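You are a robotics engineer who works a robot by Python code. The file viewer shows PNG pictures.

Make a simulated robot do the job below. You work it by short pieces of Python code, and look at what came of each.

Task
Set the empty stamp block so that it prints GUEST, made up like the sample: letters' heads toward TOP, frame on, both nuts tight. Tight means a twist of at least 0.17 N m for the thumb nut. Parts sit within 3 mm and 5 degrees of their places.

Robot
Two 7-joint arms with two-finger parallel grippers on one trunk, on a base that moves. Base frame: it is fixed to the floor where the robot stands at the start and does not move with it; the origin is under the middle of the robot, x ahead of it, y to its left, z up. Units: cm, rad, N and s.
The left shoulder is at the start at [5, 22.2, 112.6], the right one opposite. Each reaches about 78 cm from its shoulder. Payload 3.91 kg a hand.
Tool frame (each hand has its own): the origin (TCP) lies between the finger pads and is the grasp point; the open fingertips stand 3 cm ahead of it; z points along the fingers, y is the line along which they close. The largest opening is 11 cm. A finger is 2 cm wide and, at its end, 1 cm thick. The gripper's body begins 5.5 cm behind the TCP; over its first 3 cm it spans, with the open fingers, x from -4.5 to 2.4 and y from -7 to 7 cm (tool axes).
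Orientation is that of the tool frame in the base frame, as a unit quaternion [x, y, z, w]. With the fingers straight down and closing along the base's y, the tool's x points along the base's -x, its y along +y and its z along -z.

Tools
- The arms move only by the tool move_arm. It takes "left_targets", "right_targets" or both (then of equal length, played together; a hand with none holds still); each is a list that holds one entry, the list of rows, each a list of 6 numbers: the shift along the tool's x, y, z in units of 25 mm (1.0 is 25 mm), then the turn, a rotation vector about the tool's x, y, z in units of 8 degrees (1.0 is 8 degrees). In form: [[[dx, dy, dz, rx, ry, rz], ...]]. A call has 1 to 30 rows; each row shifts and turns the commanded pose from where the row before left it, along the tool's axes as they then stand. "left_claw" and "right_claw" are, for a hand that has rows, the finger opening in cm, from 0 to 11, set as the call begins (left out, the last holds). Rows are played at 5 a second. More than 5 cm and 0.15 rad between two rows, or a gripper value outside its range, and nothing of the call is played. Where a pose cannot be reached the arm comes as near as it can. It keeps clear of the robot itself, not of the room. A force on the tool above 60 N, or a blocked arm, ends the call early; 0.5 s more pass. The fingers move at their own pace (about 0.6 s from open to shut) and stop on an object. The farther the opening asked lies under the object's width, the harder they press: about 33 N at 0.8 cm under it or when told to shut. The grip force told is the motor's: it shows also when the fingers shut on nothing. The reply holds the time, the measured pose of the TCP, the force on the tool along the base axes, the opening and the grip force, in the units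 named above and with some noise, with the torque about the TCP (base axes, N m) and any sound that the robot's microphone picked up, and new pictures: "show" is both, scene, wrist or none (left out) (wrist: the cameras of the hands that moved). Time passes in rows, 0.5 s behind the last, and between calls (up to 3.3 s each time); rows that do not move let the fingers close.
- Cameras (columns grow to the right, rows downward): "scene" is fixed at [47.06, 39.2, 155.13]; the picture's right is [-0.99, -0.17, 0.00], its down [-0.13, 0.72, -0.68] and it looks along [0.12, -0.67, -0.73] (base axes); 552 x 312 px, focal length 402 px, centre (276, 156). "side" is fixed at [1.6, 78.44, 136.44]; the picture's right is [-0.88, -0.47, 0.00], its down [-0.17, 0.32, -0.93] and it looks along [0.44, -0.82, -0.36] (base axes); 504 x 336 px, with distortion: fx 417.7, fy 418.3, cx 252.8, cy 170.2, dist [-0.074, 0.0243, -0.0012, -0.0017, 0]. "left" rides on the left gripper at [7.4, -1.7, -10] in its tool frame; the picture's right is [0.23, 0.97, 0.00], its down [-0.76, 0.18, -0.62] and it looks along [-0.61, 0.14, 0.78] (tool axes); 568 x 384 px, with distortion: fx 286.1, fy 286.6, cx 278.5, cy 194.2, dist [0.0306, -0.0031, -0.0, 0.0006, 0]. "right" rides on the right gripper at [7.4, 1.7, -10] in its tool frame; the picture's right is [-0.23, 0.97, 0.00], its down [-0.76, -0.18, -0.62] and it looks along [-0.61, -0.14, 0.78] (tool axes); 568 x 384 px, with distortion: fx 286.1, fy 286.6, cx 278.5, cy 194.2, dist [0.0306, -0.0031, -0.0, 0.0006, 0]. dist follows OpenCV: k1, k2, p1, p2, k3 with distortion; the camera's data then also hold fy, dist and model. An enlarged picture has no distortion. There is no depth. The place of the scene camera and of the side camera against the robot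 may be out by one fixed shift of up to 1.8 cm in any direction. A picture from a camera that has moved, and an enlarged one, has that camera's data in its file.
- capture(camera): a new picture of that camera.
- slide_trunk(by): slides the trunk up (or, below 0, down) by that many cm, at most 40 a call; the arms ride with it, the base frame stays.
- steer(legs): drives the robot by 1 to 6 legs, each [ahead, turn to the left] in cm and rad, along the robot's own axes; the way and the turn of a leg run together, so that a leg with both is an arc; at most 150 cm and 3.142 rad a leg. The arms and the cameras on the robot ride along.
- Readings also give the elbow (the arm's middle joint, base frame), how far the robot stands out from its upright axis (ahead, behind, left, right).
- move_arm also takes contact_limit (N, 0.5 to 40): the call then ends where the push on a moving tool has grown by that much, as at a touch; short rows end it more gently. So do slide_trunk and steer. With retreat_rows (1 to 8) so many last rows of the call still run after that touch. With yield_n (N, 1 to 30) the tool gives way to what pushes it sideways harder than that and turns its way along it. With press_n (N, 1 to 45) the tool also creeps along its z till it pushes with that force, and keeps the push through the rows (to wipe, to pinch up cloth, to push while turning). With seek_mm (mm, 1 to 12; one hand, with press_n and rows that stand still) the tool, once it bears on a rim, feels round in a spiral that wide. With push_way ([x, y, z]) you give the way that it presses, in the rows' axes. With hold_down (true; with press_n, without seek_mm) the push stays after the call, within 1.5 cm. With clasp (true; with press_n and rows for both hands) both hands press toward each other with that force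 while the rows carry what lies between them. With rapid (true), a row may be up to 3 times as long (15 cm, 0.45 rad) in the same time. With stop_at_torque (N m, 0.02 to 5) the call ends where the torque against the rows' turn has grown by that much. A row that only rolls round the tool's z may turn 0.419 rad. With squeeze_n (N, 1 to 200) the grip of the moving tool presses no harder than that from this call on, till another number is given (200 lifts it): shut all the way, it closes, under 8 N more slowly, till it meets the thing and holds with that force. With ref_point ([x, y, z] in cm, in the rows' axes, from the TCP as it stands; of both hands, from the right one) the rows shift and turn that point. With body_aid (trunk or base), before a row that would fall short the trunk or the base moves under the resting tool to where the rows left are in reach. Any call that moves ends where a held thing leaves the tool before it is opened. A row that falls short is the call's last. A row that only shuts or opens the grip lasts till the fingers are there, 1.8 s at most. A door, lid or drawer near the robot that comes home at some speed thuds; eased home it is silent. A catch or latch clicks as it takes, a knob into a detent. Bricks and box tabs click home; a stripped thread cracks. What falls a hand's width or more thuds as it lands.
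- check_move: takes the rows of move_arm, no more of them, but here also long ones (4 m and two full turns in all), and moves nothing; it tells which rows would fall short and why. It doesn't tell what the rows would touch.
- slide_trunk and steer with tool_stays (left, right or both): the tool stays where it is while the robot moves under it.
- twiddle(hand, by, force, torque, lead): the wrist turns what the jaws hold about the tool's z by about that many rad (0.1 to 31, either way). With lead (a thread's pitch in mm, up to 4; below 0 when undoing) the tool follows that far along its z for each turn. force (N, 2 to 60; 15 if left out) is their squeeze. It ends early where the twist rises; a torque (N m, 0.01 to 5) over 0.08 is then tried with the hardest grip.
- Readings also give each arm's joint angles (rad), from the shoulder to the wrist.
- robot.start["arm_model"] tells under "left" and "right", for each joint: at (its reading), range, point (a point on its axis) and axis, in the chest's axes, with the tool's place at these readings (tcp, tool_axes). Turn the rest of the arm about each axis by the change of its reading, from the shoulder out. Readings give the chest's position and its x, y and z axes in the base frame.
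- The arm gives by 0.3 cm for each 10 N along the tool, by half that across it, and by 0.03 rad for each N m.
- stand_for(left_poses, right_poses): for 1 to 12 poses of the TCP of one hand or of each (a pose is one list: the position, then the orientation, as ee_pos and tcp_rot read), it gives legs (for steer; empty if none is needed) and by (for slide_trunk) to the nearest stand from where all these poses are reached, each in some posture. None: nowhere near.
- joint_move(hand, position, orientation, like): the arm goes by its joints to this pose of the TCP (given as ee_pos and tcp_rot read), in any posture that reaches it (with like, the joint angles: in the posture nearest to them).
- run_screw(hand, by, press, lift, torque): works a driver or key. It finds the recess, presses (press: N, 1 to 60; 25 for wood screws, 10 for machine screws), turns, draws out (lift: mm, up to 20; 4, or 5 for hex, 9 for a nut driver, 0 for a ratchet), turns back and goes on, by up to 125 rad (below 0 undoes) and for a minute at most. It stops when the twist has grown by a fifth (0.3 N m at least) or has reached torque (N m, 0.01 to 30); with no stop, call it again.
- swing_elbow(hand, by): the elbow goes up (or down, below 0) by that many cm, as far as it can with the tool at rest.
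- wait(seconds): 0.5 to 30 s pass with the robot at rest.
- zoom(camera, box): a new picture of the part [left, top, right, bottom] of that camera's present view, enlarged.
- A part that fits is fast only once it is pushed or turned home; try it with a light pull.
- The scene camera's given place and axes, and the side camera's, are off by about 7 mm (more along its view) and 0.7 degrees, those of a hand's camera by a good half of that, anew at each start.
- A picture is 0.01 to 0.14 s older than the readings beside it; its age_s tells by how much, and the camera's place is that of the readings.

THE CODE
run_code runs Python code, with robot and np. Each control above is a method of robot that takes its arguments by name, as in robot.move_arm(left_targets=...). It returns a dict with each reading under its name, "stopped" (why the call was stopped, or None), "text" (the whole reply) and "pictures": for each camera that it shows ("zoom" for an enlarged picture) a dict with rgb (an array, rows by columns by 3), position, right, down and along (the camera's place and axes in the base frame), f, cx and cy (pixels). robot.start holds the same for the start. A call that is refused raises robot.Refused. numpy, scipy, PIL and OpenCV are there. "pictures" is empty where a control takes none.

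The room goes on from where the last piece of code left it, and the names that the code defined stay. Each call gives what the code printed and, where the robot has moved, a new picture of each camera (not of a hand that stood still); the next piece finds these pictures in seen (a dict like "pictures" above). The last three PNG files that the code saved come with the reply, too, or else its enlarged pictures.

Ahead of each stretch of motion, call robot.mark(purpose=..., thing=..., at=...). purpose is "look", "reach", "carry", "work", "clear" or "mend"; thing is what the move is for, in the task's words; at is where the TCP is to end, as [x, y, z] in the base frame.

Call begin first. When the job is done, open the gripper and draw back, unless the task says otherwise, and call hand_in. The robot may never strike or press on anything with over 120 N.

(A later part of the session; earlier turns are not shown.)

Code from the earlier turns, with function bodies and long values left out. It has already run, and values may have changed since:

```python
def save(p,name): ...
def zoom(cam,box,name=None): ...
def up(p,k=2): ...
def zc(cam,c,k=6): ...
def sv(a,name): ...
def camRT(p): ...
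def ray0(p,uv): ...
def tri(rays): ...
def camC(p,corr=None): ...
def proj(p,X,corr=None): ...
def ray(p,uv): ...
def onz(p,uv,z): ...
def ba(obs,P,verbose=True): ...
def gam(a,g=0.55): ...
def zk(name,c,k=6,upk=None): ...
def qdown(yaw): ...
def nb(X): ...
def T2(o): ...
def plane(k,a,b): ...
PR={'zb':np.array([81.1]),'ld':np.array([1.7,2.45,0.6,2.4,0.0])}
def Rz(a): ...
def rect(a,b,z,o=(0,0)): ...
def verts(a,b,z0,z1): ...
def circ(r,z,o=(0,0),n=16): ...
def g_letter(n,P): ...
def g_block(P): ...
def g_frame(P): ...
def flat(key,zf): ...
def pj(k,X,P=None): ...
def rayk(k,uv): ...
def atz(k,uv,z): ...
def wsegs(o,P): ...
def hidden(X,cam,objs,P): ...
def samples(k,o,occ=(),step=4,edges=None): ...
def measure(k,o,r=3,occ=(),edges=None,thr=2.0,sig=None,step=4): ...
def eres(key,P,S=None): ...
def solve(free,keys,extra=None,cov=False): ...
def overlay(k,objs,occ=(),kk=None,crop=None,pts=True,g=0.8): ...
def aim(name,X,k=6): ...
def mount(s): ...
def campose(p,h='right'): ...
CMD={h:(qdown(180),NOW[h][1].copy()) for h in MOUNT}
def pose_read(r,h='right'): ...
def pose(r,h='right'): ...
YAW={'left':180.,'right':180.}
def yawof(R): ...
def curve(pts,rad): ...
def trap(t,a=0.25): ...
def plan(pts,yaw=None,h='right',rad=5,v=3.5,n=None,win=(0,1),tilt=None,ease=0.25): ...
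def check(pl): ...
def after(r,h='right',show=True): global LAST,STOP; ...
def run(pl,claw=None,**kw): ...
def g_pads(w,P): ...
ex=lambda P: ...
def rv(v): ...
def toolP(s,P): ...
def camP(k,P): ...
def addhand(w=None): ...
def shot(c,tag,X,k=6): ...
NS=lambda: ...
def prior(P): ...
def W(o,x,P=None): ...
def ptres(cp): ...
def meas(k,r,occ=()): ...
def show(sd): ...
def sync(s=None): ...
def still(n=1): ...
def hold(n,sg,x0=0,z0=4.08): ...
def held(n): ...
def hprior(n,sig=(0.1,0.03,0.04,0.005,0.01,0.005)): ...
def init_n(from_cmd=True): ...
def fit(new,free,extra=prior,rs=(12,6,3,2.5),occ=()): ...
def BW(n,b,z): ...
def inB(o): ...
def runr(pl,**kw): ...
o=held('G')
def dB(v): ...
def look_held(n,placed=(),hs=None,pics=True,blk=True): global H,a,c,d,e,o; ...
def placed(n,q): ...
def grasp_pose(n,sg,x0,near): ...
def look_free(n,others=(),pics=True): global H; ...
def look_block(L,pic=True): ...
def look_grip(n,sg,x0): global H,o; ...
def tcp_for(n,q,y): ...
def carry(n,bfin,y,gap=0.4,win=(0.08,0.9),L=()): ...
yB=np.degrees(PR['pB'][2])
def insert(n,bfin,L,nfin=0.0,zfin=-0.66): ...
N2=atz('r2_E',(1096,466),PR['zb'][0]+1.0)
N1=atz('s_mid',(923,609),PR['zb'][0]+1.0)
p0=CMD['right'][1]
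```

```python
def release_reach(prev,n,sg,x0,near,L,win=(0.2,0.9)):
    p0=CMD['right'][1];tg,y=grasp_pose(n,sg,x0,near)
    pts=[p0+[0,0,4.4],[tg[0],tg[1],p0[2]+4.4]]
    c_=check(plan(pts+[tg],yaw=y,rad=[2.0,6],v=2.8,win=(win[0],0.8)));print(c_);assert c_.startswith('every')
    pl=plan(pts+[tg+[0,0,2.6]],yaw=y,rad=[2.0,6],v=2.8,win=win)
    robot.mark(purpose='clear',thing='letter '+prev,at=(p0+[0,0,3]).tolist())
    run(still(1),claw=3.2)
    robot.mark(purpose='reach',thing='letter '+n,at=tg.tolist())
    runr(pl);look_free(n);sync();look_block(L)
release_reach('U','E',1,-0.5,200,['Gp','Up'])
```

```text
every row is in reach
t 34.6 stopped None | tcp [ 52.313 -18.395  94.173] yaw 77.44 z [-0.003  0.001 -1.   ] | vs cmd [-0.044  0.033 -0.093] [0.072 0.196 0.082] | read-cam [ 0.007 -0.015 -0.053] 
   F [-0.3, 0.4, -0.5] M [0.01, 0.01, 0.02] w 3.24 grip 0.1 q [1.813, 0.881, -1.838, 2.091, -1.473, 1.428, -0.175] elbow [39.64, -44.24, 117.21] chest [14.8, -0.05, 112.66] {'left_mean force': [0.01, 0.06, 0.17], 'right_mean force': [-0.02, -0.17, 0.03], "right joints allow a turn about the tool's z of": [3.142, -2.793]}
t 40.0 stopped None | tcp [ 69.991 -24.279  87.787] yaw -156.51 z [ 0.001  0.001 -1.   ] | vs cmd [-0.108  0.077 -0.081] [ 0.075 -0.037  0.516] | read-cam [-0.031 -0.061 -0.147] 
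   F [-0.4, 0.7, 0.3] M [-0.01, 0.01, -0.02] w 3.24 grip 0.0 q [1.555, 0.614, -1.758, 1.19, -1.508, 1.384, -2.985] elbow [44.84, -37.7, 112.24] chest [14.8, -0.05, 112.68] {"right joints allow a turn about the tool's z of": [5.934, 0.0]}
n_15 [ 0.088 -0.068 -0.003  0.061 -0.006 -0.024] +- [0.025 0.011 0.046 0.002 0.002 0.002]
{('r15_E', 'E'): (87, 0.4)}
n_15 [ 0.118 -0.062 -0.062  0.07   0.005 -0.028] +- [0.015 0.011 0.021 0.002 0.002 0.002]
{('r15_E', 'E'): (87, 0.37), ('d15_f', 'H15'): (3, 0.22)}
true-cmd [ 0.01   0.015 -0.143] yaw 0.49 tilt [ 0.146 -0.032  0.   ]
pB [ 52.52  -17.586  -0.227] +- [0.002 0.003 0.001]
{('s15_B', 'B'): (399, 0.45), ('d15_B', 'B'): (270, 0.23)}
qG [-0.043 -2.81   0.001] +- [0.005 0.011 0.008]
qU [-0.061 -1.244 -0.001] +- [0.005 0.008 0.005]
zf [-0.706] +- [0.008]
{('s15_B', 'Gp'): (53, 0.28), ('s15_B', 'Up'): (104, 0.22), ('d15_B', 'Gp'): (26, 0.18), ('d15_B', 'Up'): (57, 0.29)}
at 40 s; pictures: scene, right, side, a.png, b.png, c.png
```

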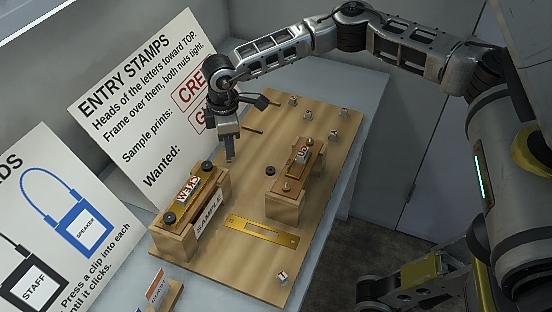

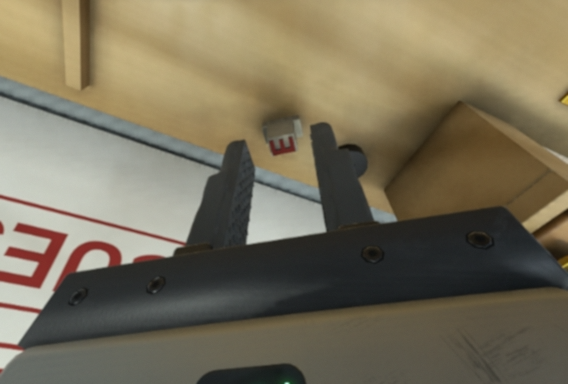

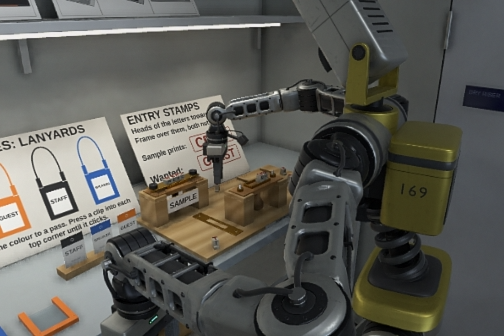

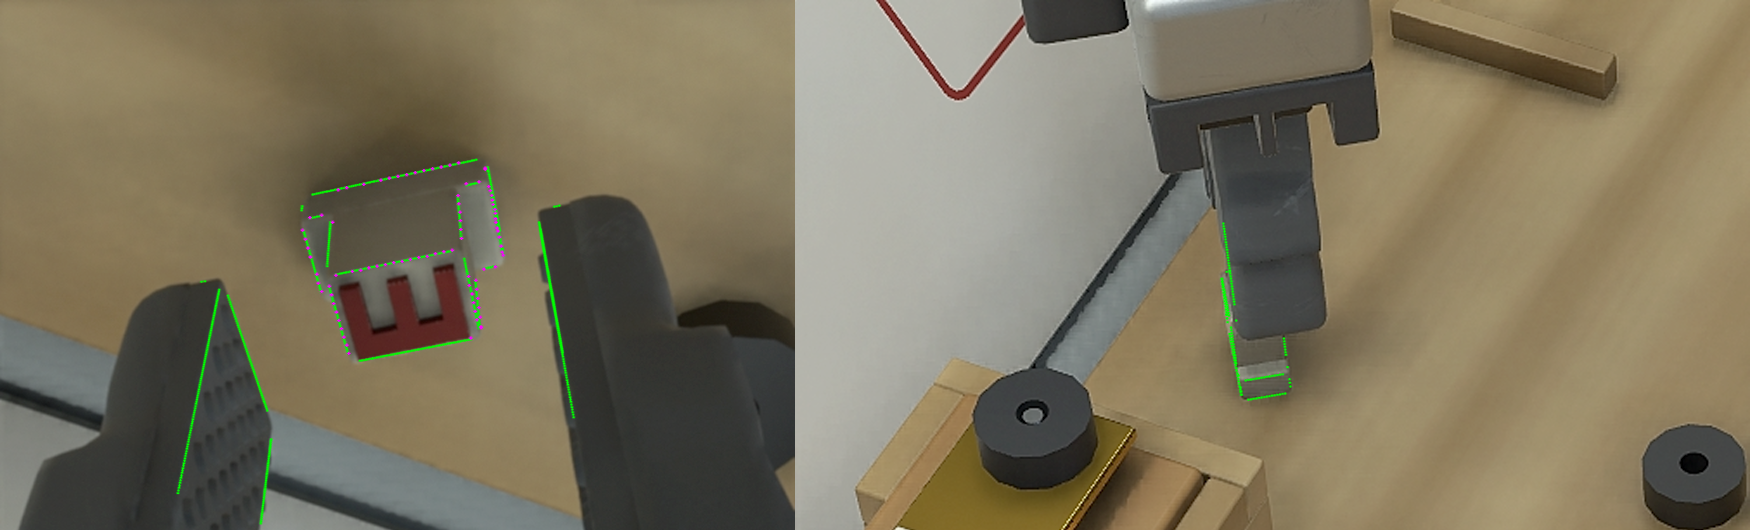

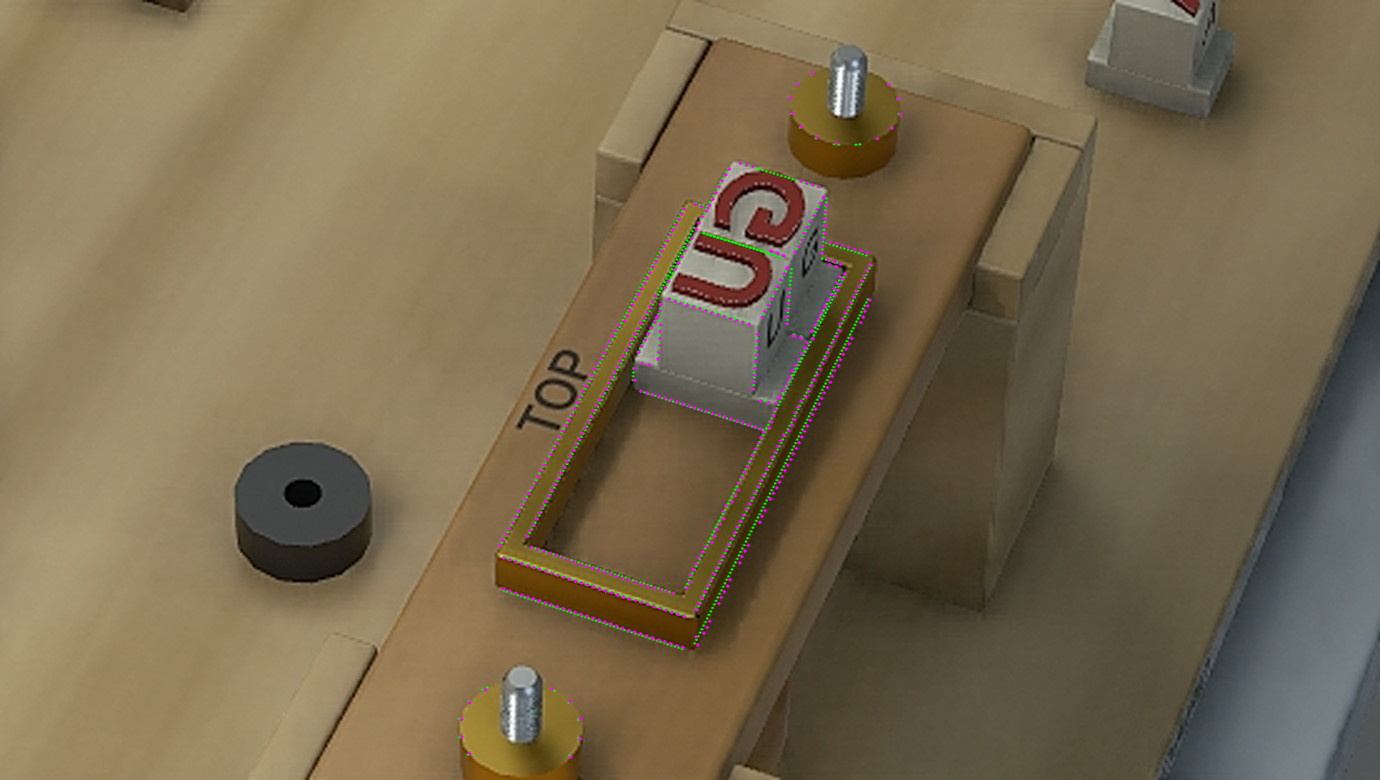

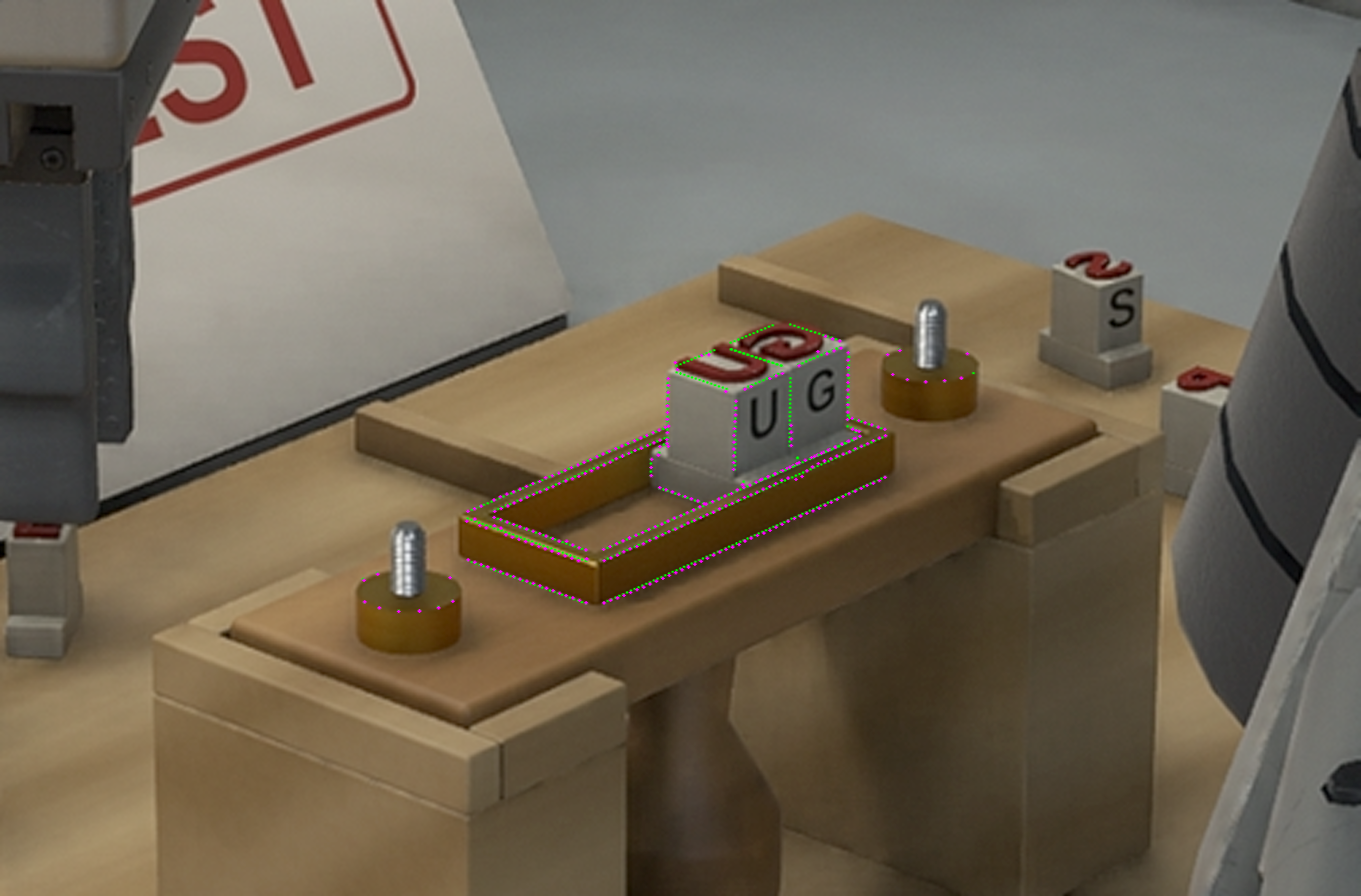

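```python
def grip(n,sg,x0,near):
    tg,y=grasp_pose(n,sg,x0,near)
    robot.mark(purpose='reach',thing='letter '+n,at=tg.tolist())
    run(plan([tg],yaw=y,n=4));run(still(1),claw=0,squeeze_n=14);look_grip(n,sg,x0)
grip('E',1,-0.5,200)
```

```text
t 41.1 stopped None | tcp [ 70.02  -24.377  85.408] yaw -157.04 z [-0.001  0.002 -1.   ] | vs cmd [-0.078 -0.022  0.141] [ 0.14   0.039 -0.016] | read-cam [ 0.02  -0.003 -0.128] 
   F [0.0, -1.3, 0.5] M [0.0, 0.05, 0.0] w 3.24 grip 0.0 q [1.51, 0.602, -1.765, 1.166, -1.524, 1.34, -2.983] elbow [45.34, -37.49, 110.67] chest [14.8, -0.05, 112.68] {"right joints allow a turn about the tool's z of": [5.934, 0.0]}
t 42.5 stopped None | tcp [ 70.024 -24.377  85.411] yaw -157.03 z [-0.     0.002 -1.   ] | vs cmd [-0.075 -0.021  0.143] [ 0.135  0.016 -0.009] | read-cam [ 0.026 -0.003 -0.131] 
   F [0.4, 0.2, -0.1] M [0.02, -0.01, -0.01] w 1.52 grip 12.0 q [1.51, 0.602, -1.765, 1.166, -1.524, 1.34, -2.983] elbow [45.34, -37.49, 110.67] chest [14.8, -0.05, 112.68] {'left_mean force': [-0.15, -0.26, 0.23], 'right_mean force': [0.06, 0.21, 0.15], "right joints allow a turn about the tool's z of": [5.934, 0.0]}
h_E [-0.474  0.005  4.102  0.032  0.008 -0.017] +- [0.02  0.011 0.037 0.003 0.002 0.003]
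{('r17_f', 'E@17'): (37, 0.33)}
h_E [-0.49  -0.001  4.13   0.03   0.054  0.125] +- [0.018 0.01  0.033 0.003 0.002 0.003]
n_17 [ 0.074 -0.005 -0.105 -0.012  0.02  -0.066] +- [0.021 0.021 0.036 0.002 0.002 0.002]
{('r17_f', 'E@17'): (37, 0.41), ('s17_f', 'E@17'): (46, 0.36)}
at 43 s; pictures: scene, right, side, a.png
```

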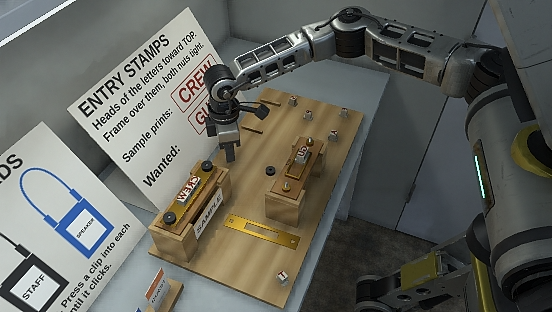

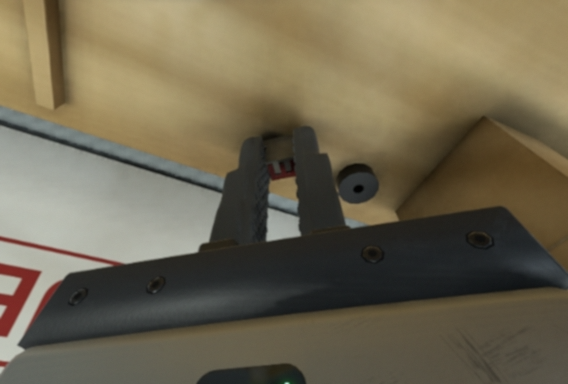

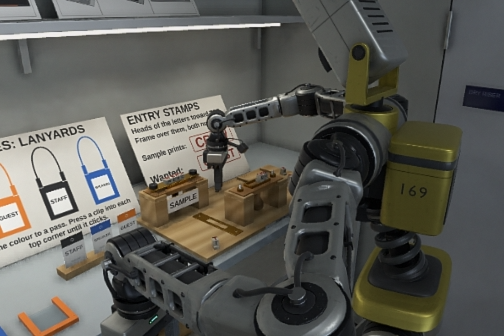

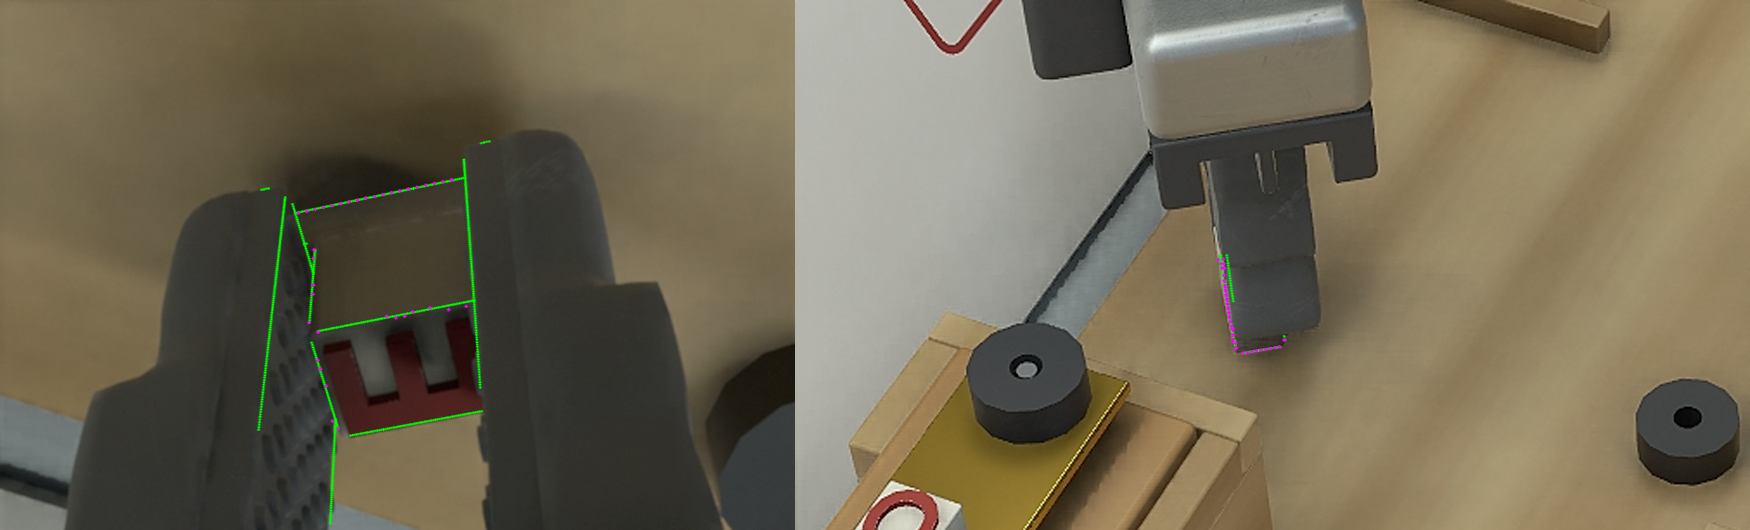

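```python
kN2=shot('r','N2',N2,4)
yB=np.degrees(PR['pB'][2])
carry('E',0.07,yB+90,win=(0.1,0.88),L=['Gp','Up']);
```

```text
true-cmd [-0.001 -0.026  0.039] yaw -0.07 tilt [0.123 0.036 0.   ]
23 every row is in reach
t 47.5 stopped None | tcp [ 52.607 -16.556  95.251] yaw 76.84 z [-0.003  0.006 -1.   ] | vs cmd [-0.131  0.096 -0.043] [ 0.326  0.167 -0.12 ] | read-cam [ 0.213 -0.134 -0.011] 
   F [0.8, -0.3, 0.0] M [0.0, 0.01, 0.01] w 1.52 grip 12.1 q [1.819, 0.819, -1.806, 2.063, -1.443, 1.44, -0.131] elbow [40.76, -42.79, 117.69] chest [14.82, -0.09, 112.69] {"right joints allow a turn about the tool's z of": [3.142, -2.793]}
n_18 [ 0.164  0.013  0.082 -0.067 -0.094 -0.085] +- [0.01  0.011 0.017 0.002 0.002 0.001]
h_E [-0.466 -0.079  4.103 -0.024 -0.11  -0.084] +- [0.011 0.009 0.02  0.003 0.002 0.003]
{('r18_B', 'B'): (110, 0.53), ('r18_f', 'B'): (78, 0.31), ('r18_f', 'E@18'): (40, 0.29), ('d18_B', 'E@18'): (54, 0.19), ('s18_B', 'E@18'): (53, 0.18), ('r18_B', 'Gp'): (7, 1.15), ('r18_B', 'Up'): (4, 1.65)}
in block (array([-0.08 ,  0.624,  0.465]), array([ 0.126,  0.105, -0.121]))
at 48 s; pictures: scene, right, side, a.png, b.png, c.png
```

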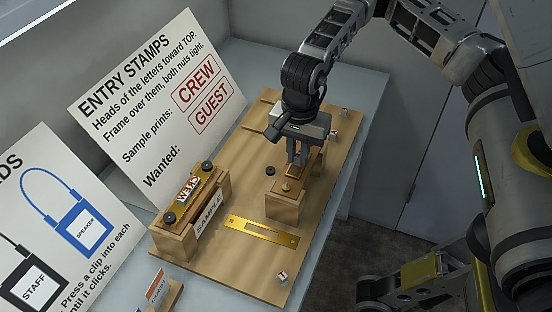

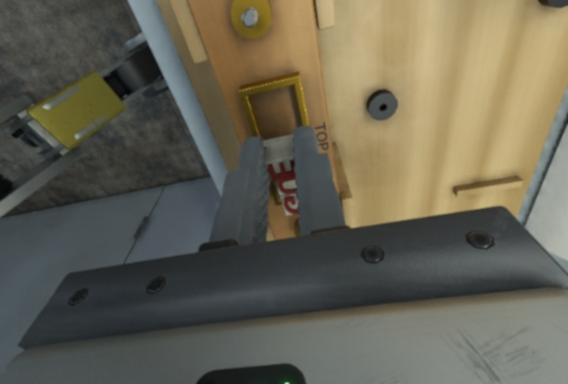

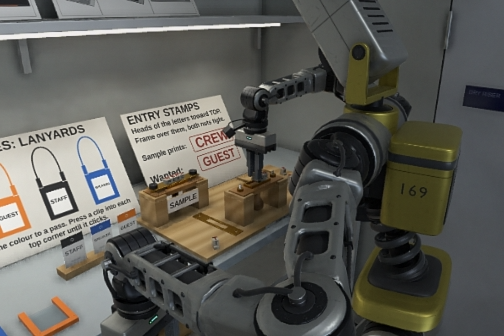

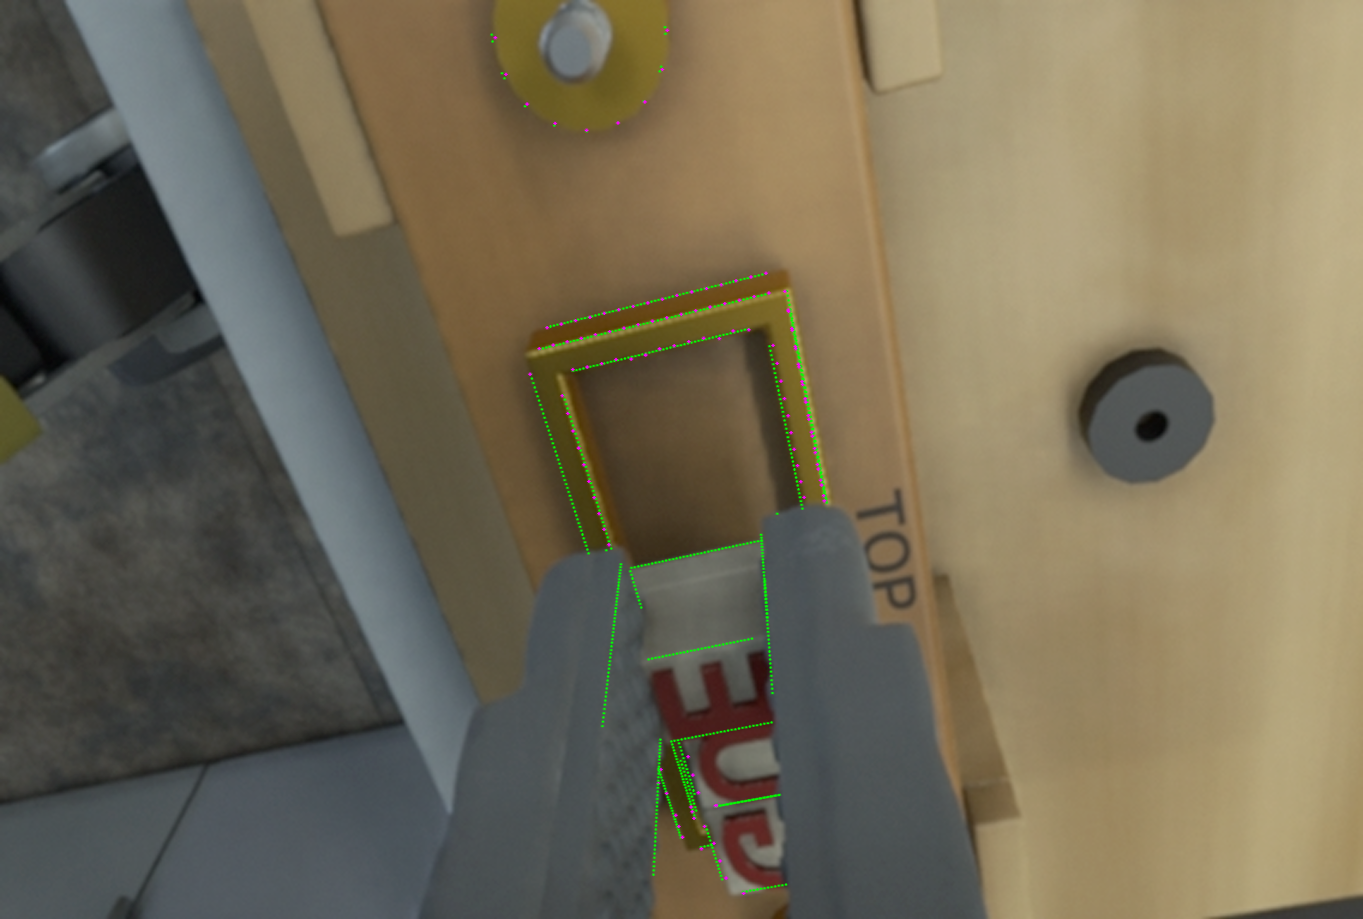

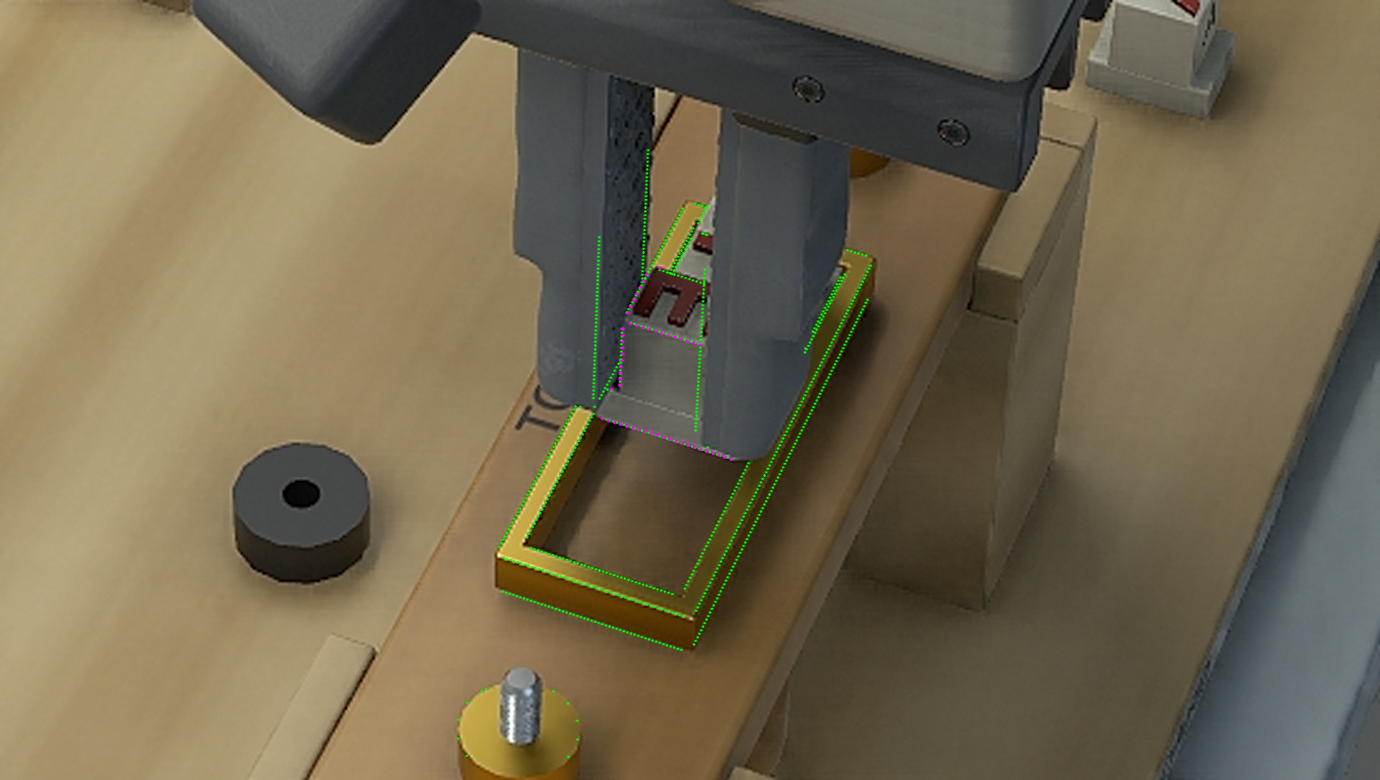

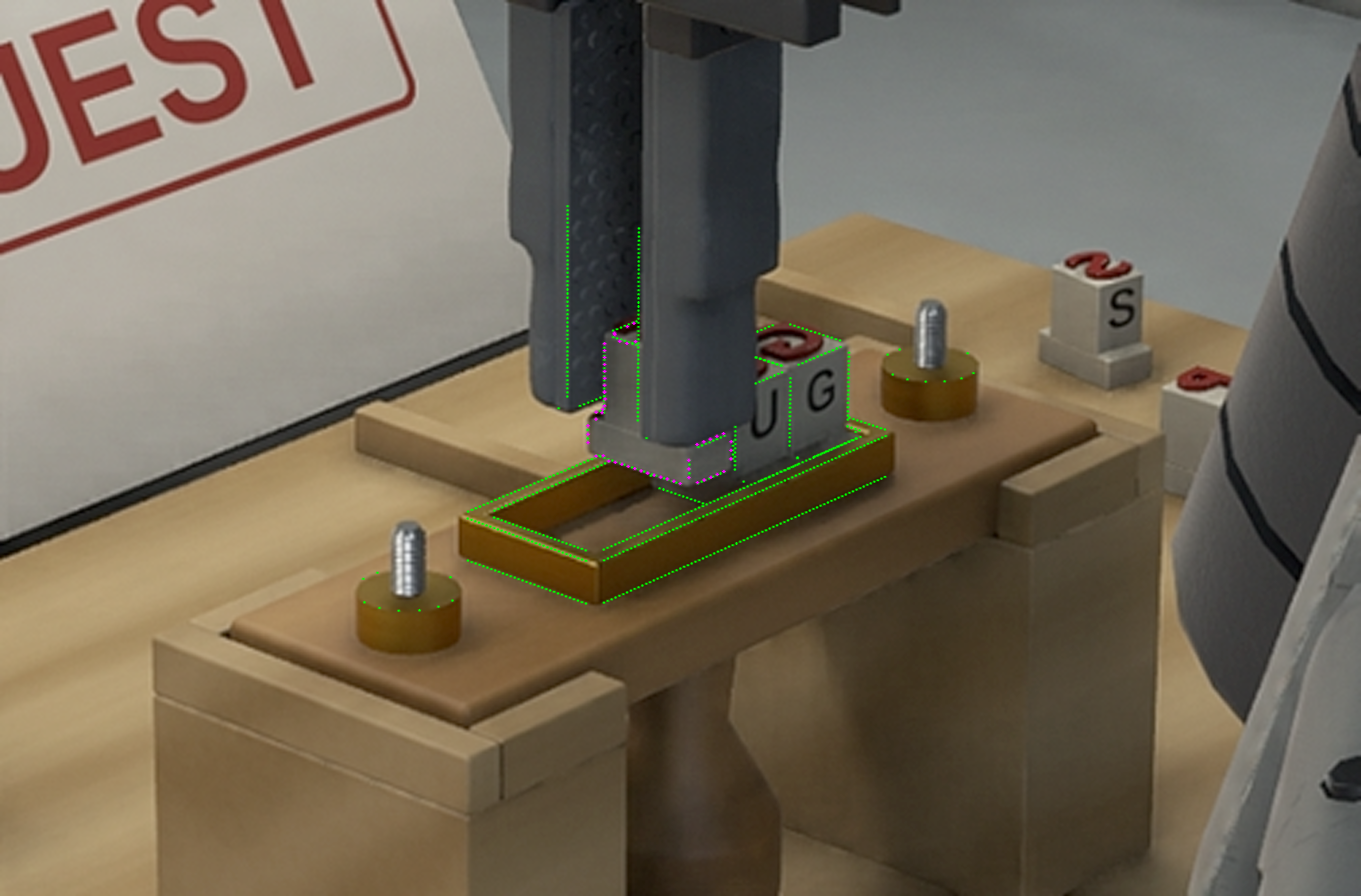

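```python
HS=(0.1,0.003,0.04,0.002,0.002,0.002);PR['h_E'][1]=0
look_held('E',['Gp','Up'],pics=False)
q=inB(o)[0]
assert abs(q[0])<0.15
insert('E',0.03,['Gp','Up'])
```

```text
n_18 [ 0.159  0.007  0.089 -0.066 -0.136 -0.099] +- [0.009 0.01  0.016 0.002 0.002 0.001]
h_E [-0.496 -0.002  4.153 -0.007 -0.109 -0.043] +- [0.01  0.003 0.018 0.002 0.002 0.002]
{('r18_B', 'B'): (110, 0.54), ('r18_f', 'B'): (78, 0.29), ('r18_f', 'E@18'): (48, 0.19), ('d18_B', 'E@18'): (55, 0.45), ('s18_B', 'E@18'): (49, 0.23), ('r18_B', 'Gp'): (8, 1.09), ('r18_B', 'Up'): (4, 1.56)}
in block (array([-0.005,  0.588,  0.422]), array([ 0.137,  0.082, -0.175]))
true-cmd [0.028 0.102 0.046] yaw -0.22 tilt [0.26 0.03 0.  ]
t 49.3 stopped None | tcp [ 52.52  -17.083  94.265] yaw 76.89 z [-0.    -0.001 -1.   ] | vs cmd [-0.124  0.012  0.007] [-0.039  0.007 -0.033] | read-cam [-0.02   0.033 -0.095] 
   F [0.2, 1.8, 0.3] M [0.03, 0.02, 0.01] w 1.52 grip 11.9 q [1.798, 0.836, -1.82, 2.073, -1.473, 1.426, -0.134] elbow [40.53, -43.01, 117.12] chest [14.82, -0.09, 112.69] {"right joints allow a turn about the tool's z of": [3.142, -2.793]}
n_19 [ 0.147  0.044  0.058 -0.106 -0.085 -0.192] +- [0.008 0.009 0.015 0.002 0.002 0.001]
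h_E [-0.501 -0.001  4.151 -0.033 -0.112 -0.007] +- [0.01  0.003 0.018 0.002 0.002 0.002]
{('r19_B', 'B'): (118, 0.47), ('r19_f', 'B'): (76, 0.46), ('r19_f', 'E@19'): (51, 0.25), ('d19_B', 'E@19'): (28, 0.71), ('s19_B', 'E@19'): (50, 0.34), ('r19_B', 'Gp'): (8, 1.33), ('r19_B', 'Up'): (6, 1.8)}
in block (array([ 0.024,  0.058, -0.591]), array([-0.235, -0.142, -0.262]))
at 49 s; pictures: scene, right, side, a.png, b.png, c.png
```

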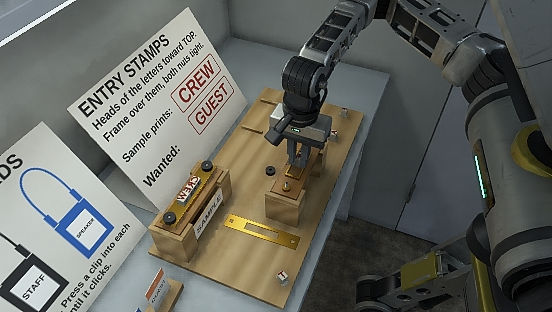

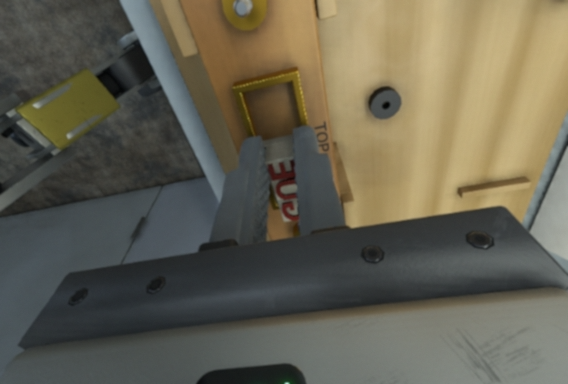

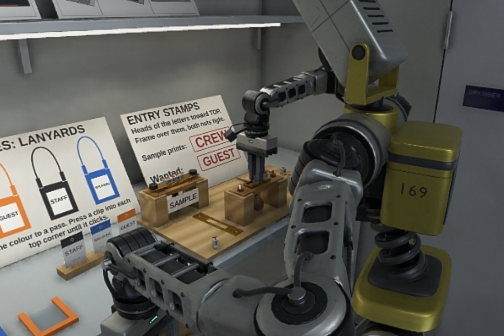

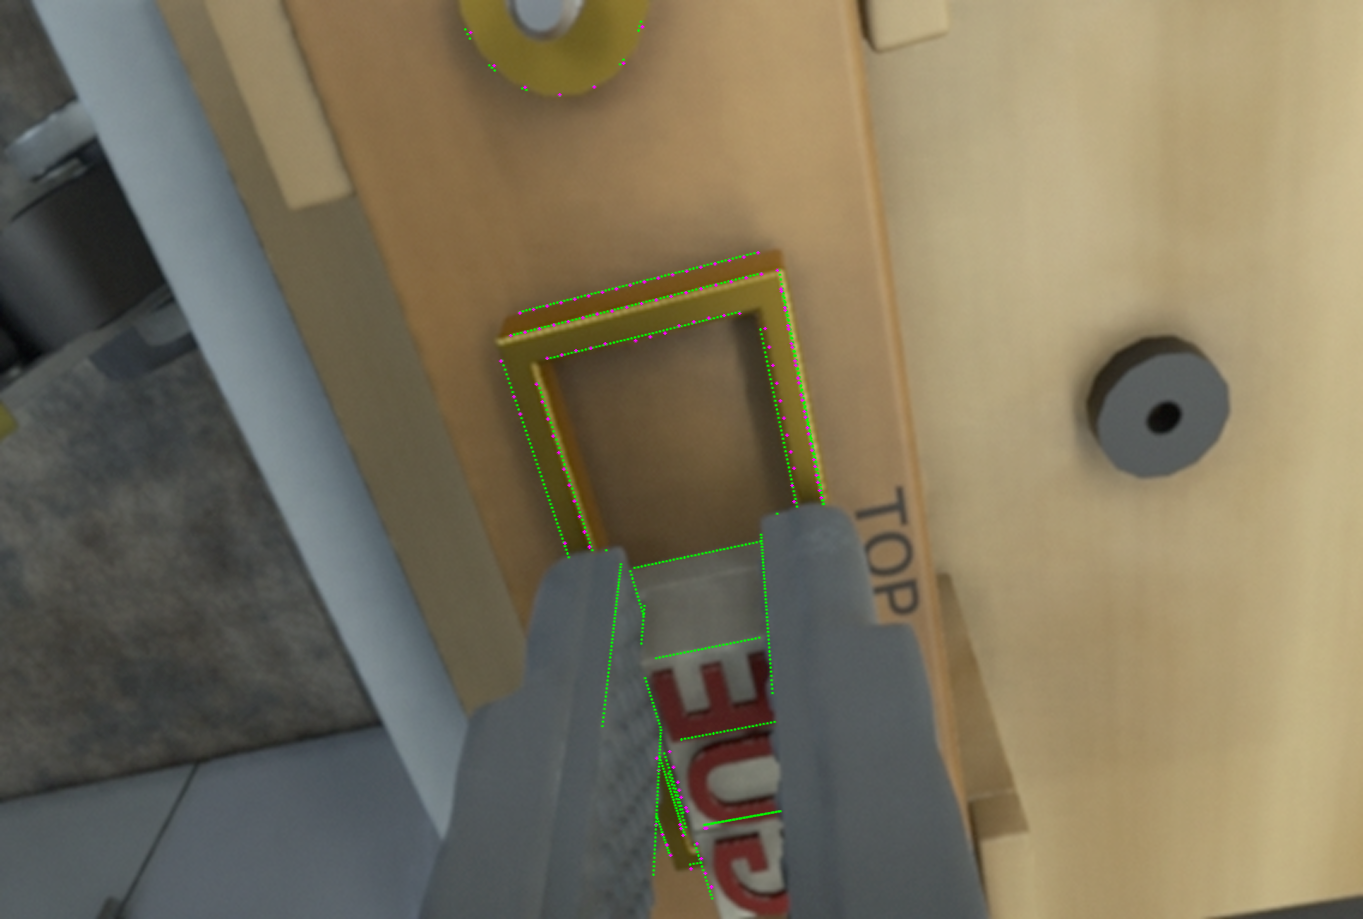

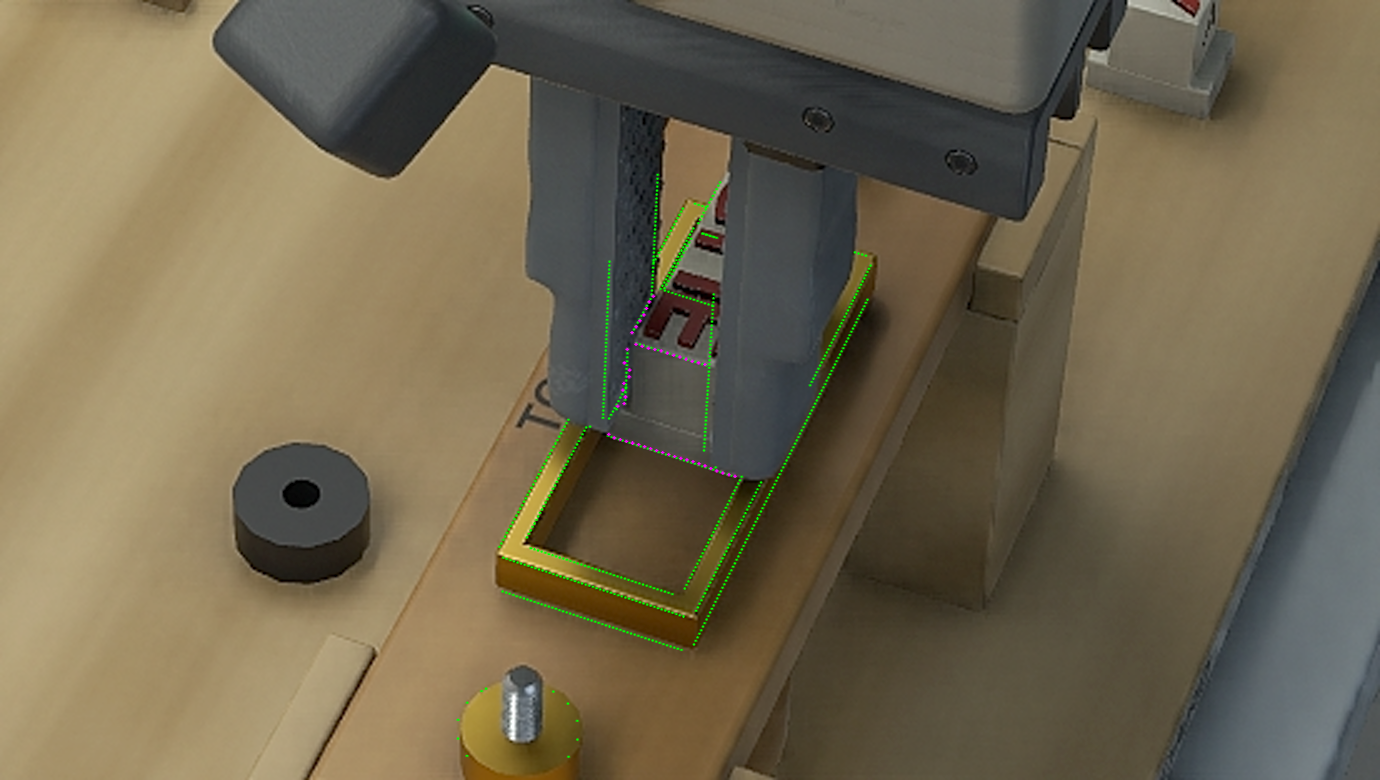

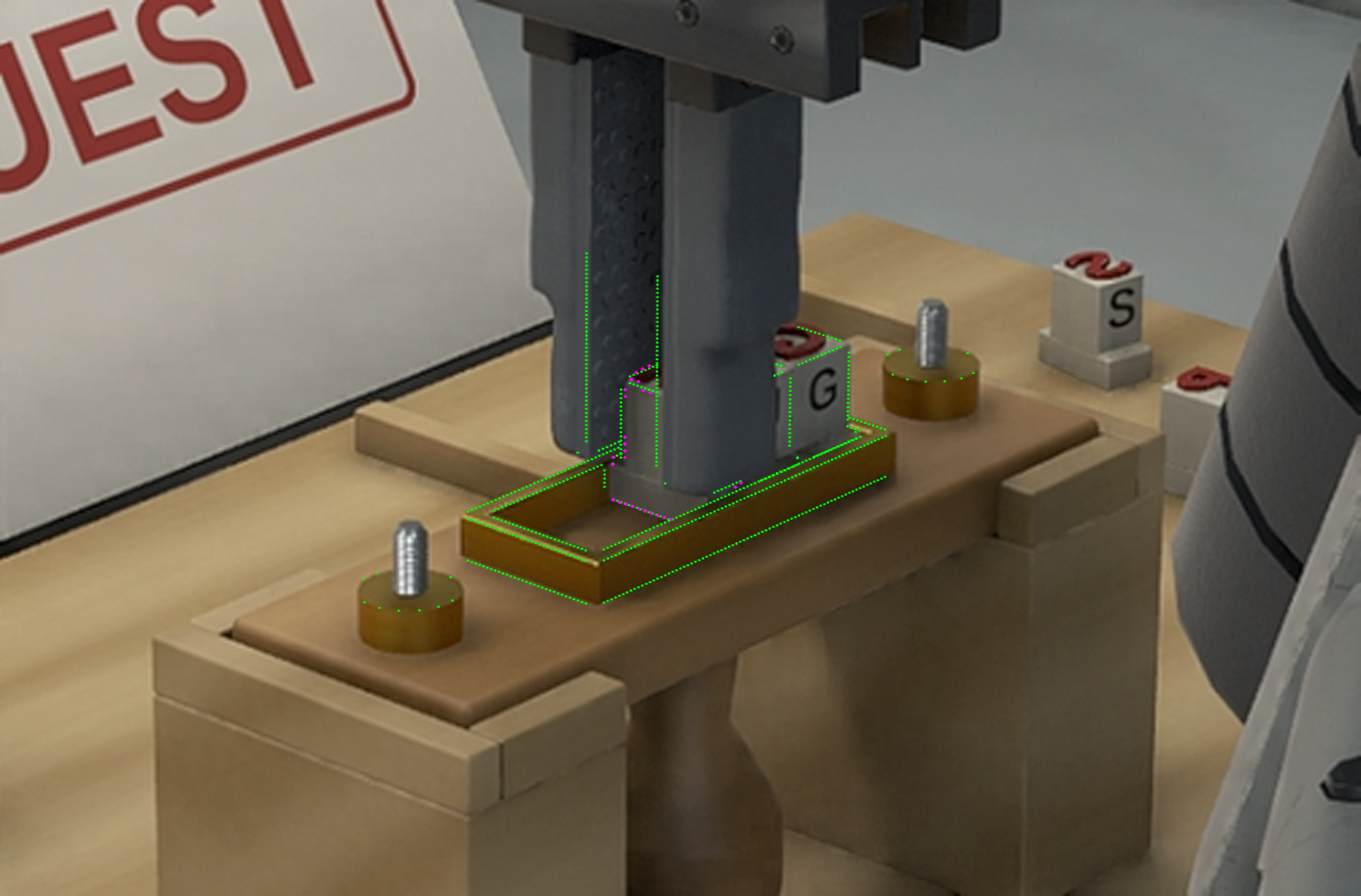

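```python
placed('E',inB(o)[0]);sync()
tg,y=grasp_pose('S',1,-0.42,70)
bb=[qdown(y).inv().apply(atz('s_far',uv,PR['zb'][0])-tg) for uv in[(308,222),(325,200)]];print(bb)
assert min(b[1] for b in bb)>3.0
release_reach('E','S',1,-0.42,70,['Gp','Up','Ep'],win=(0.25,0.85))
```

```text
true-cmd [0.023 0.056 0.065] yaw -0.23 tilt [-0.145 -0.078  0.   ]
[array([2.482, 2.578, 4.1  ]), array([1.777, 2.658, 4.1  ])]
Traceback (most recent call last):
  File "code34", line 5, in <module>
    assert min(b[1] for b in bb)>3.0
           ^^^^^^^^^^^^^^^^^^^^^^^^^
AssertionError
at 49 s; pictures: none, as the robot has not moved
```

```python
release_reach('E','S',1,-0.42,70,['Gp','Up','Ep'],win=(0.25,0.85))
```

```text
every row is in reach
t 50.4 stopped None | tcp [ 52.517 -17.103  94.267] yaw 76.86 z [-0.    -0.001 -1.   ] | vs cmd [-0.151 -0.065 -0.057] [-0.05   0.01   0.166] | read-cam [ 0.003  0.043 -0.097] 
   F [-0.6, 0.5, -0.1] M [-0.01, 0.0, -0.03] w 3.24 grip 0.1 q [1.799, 0.834, -1.82, 2.073, -1.475, 1.429, -0.133] elbow [40.53, -43.01, 117.12] chest [14.82, -0.1, 112.69] {'left_mean force': [-0.22, 0.35, 0.2], 'right_mean force': [0.02, 0.72, -0.33], "right joints allow a turn about the tool's z of": [3.142, -2.793]}
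t 54.9 stopped None | tcp [ 58.173 -47.386  87.841] yaw 67.06 z [ 0.003 -0.    -1.   ] | vs cmd [-0.094 -0.055 -0.027] [-0.02  -0.148  0.394] | read-cam [ 0.077 -0.014 -0.201] 
   F [-0.4, -0.2, -1.1] M [-0.01, 0.01, 0.05] w 3.24 grip 0.1 q [1.709, 1.267, -1.95, 1.457, -1.499, 1.33, -0.998] elbow [30.23, -50.28, 113.18] chest [14.74, -0.05, 112.7] {"right joints allow a turn about the tool's z of": [4.014, -1.92]}
n_21 [ 0.124 -0.022 -0.138  0.008  0.016  0.032] +- [0.016 0.019 0.039 0.002 0.002 0.002]
{('r21_S', 'S'): (114, 0.51)}
n_21 [ 0.118 -0.037 -0.156  0.059  0.008  0.032] +- [0.01  0.011 0.01  0.002 0.002 0.002]
{('r21_S', 'S'): (111, 0.43), ('s21_f', 'H21'): (13, 0.05), ('d21_f', 'H21'): (8, 0.09)}
true-cmd [ 0.024 -0.092 -0.182] yaw 0.43 tilt [ 0.039 -0.141 -0.   ]
pB [ 52.494 -17.624  -0.226] +- [0.002 0.003 0.001]
{('s21_B', 'B'): (378, 0.45), ('d21_B', 'B'): (252, 0.25)}
qG [-0.022 -2.829  0.013] +- [0.005 0.01  0.006]
qU [-0.019 -1.309 -0.015] +- [0.005 0.013 0.007]
qE [-0.012  0.094 -0.001] +- [0.005 0.007 0.005]
zf [-0.723] +- [0.007]
{('s21_B', 'Gp'): (61, 0.18), ('s21_B', 'Up'): (51, 0.27), ('s21_B', 'Ep'): (97, 0.22), ('d21_B', 'Gp'): (34, 0.36), ('d21_B', 'Up'): (33, 0.14), ('d21_B', 'Ep'): (63, 0.22)}
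at 55 s; pictures: scene, right, side, a.png, b.png, c.png
```

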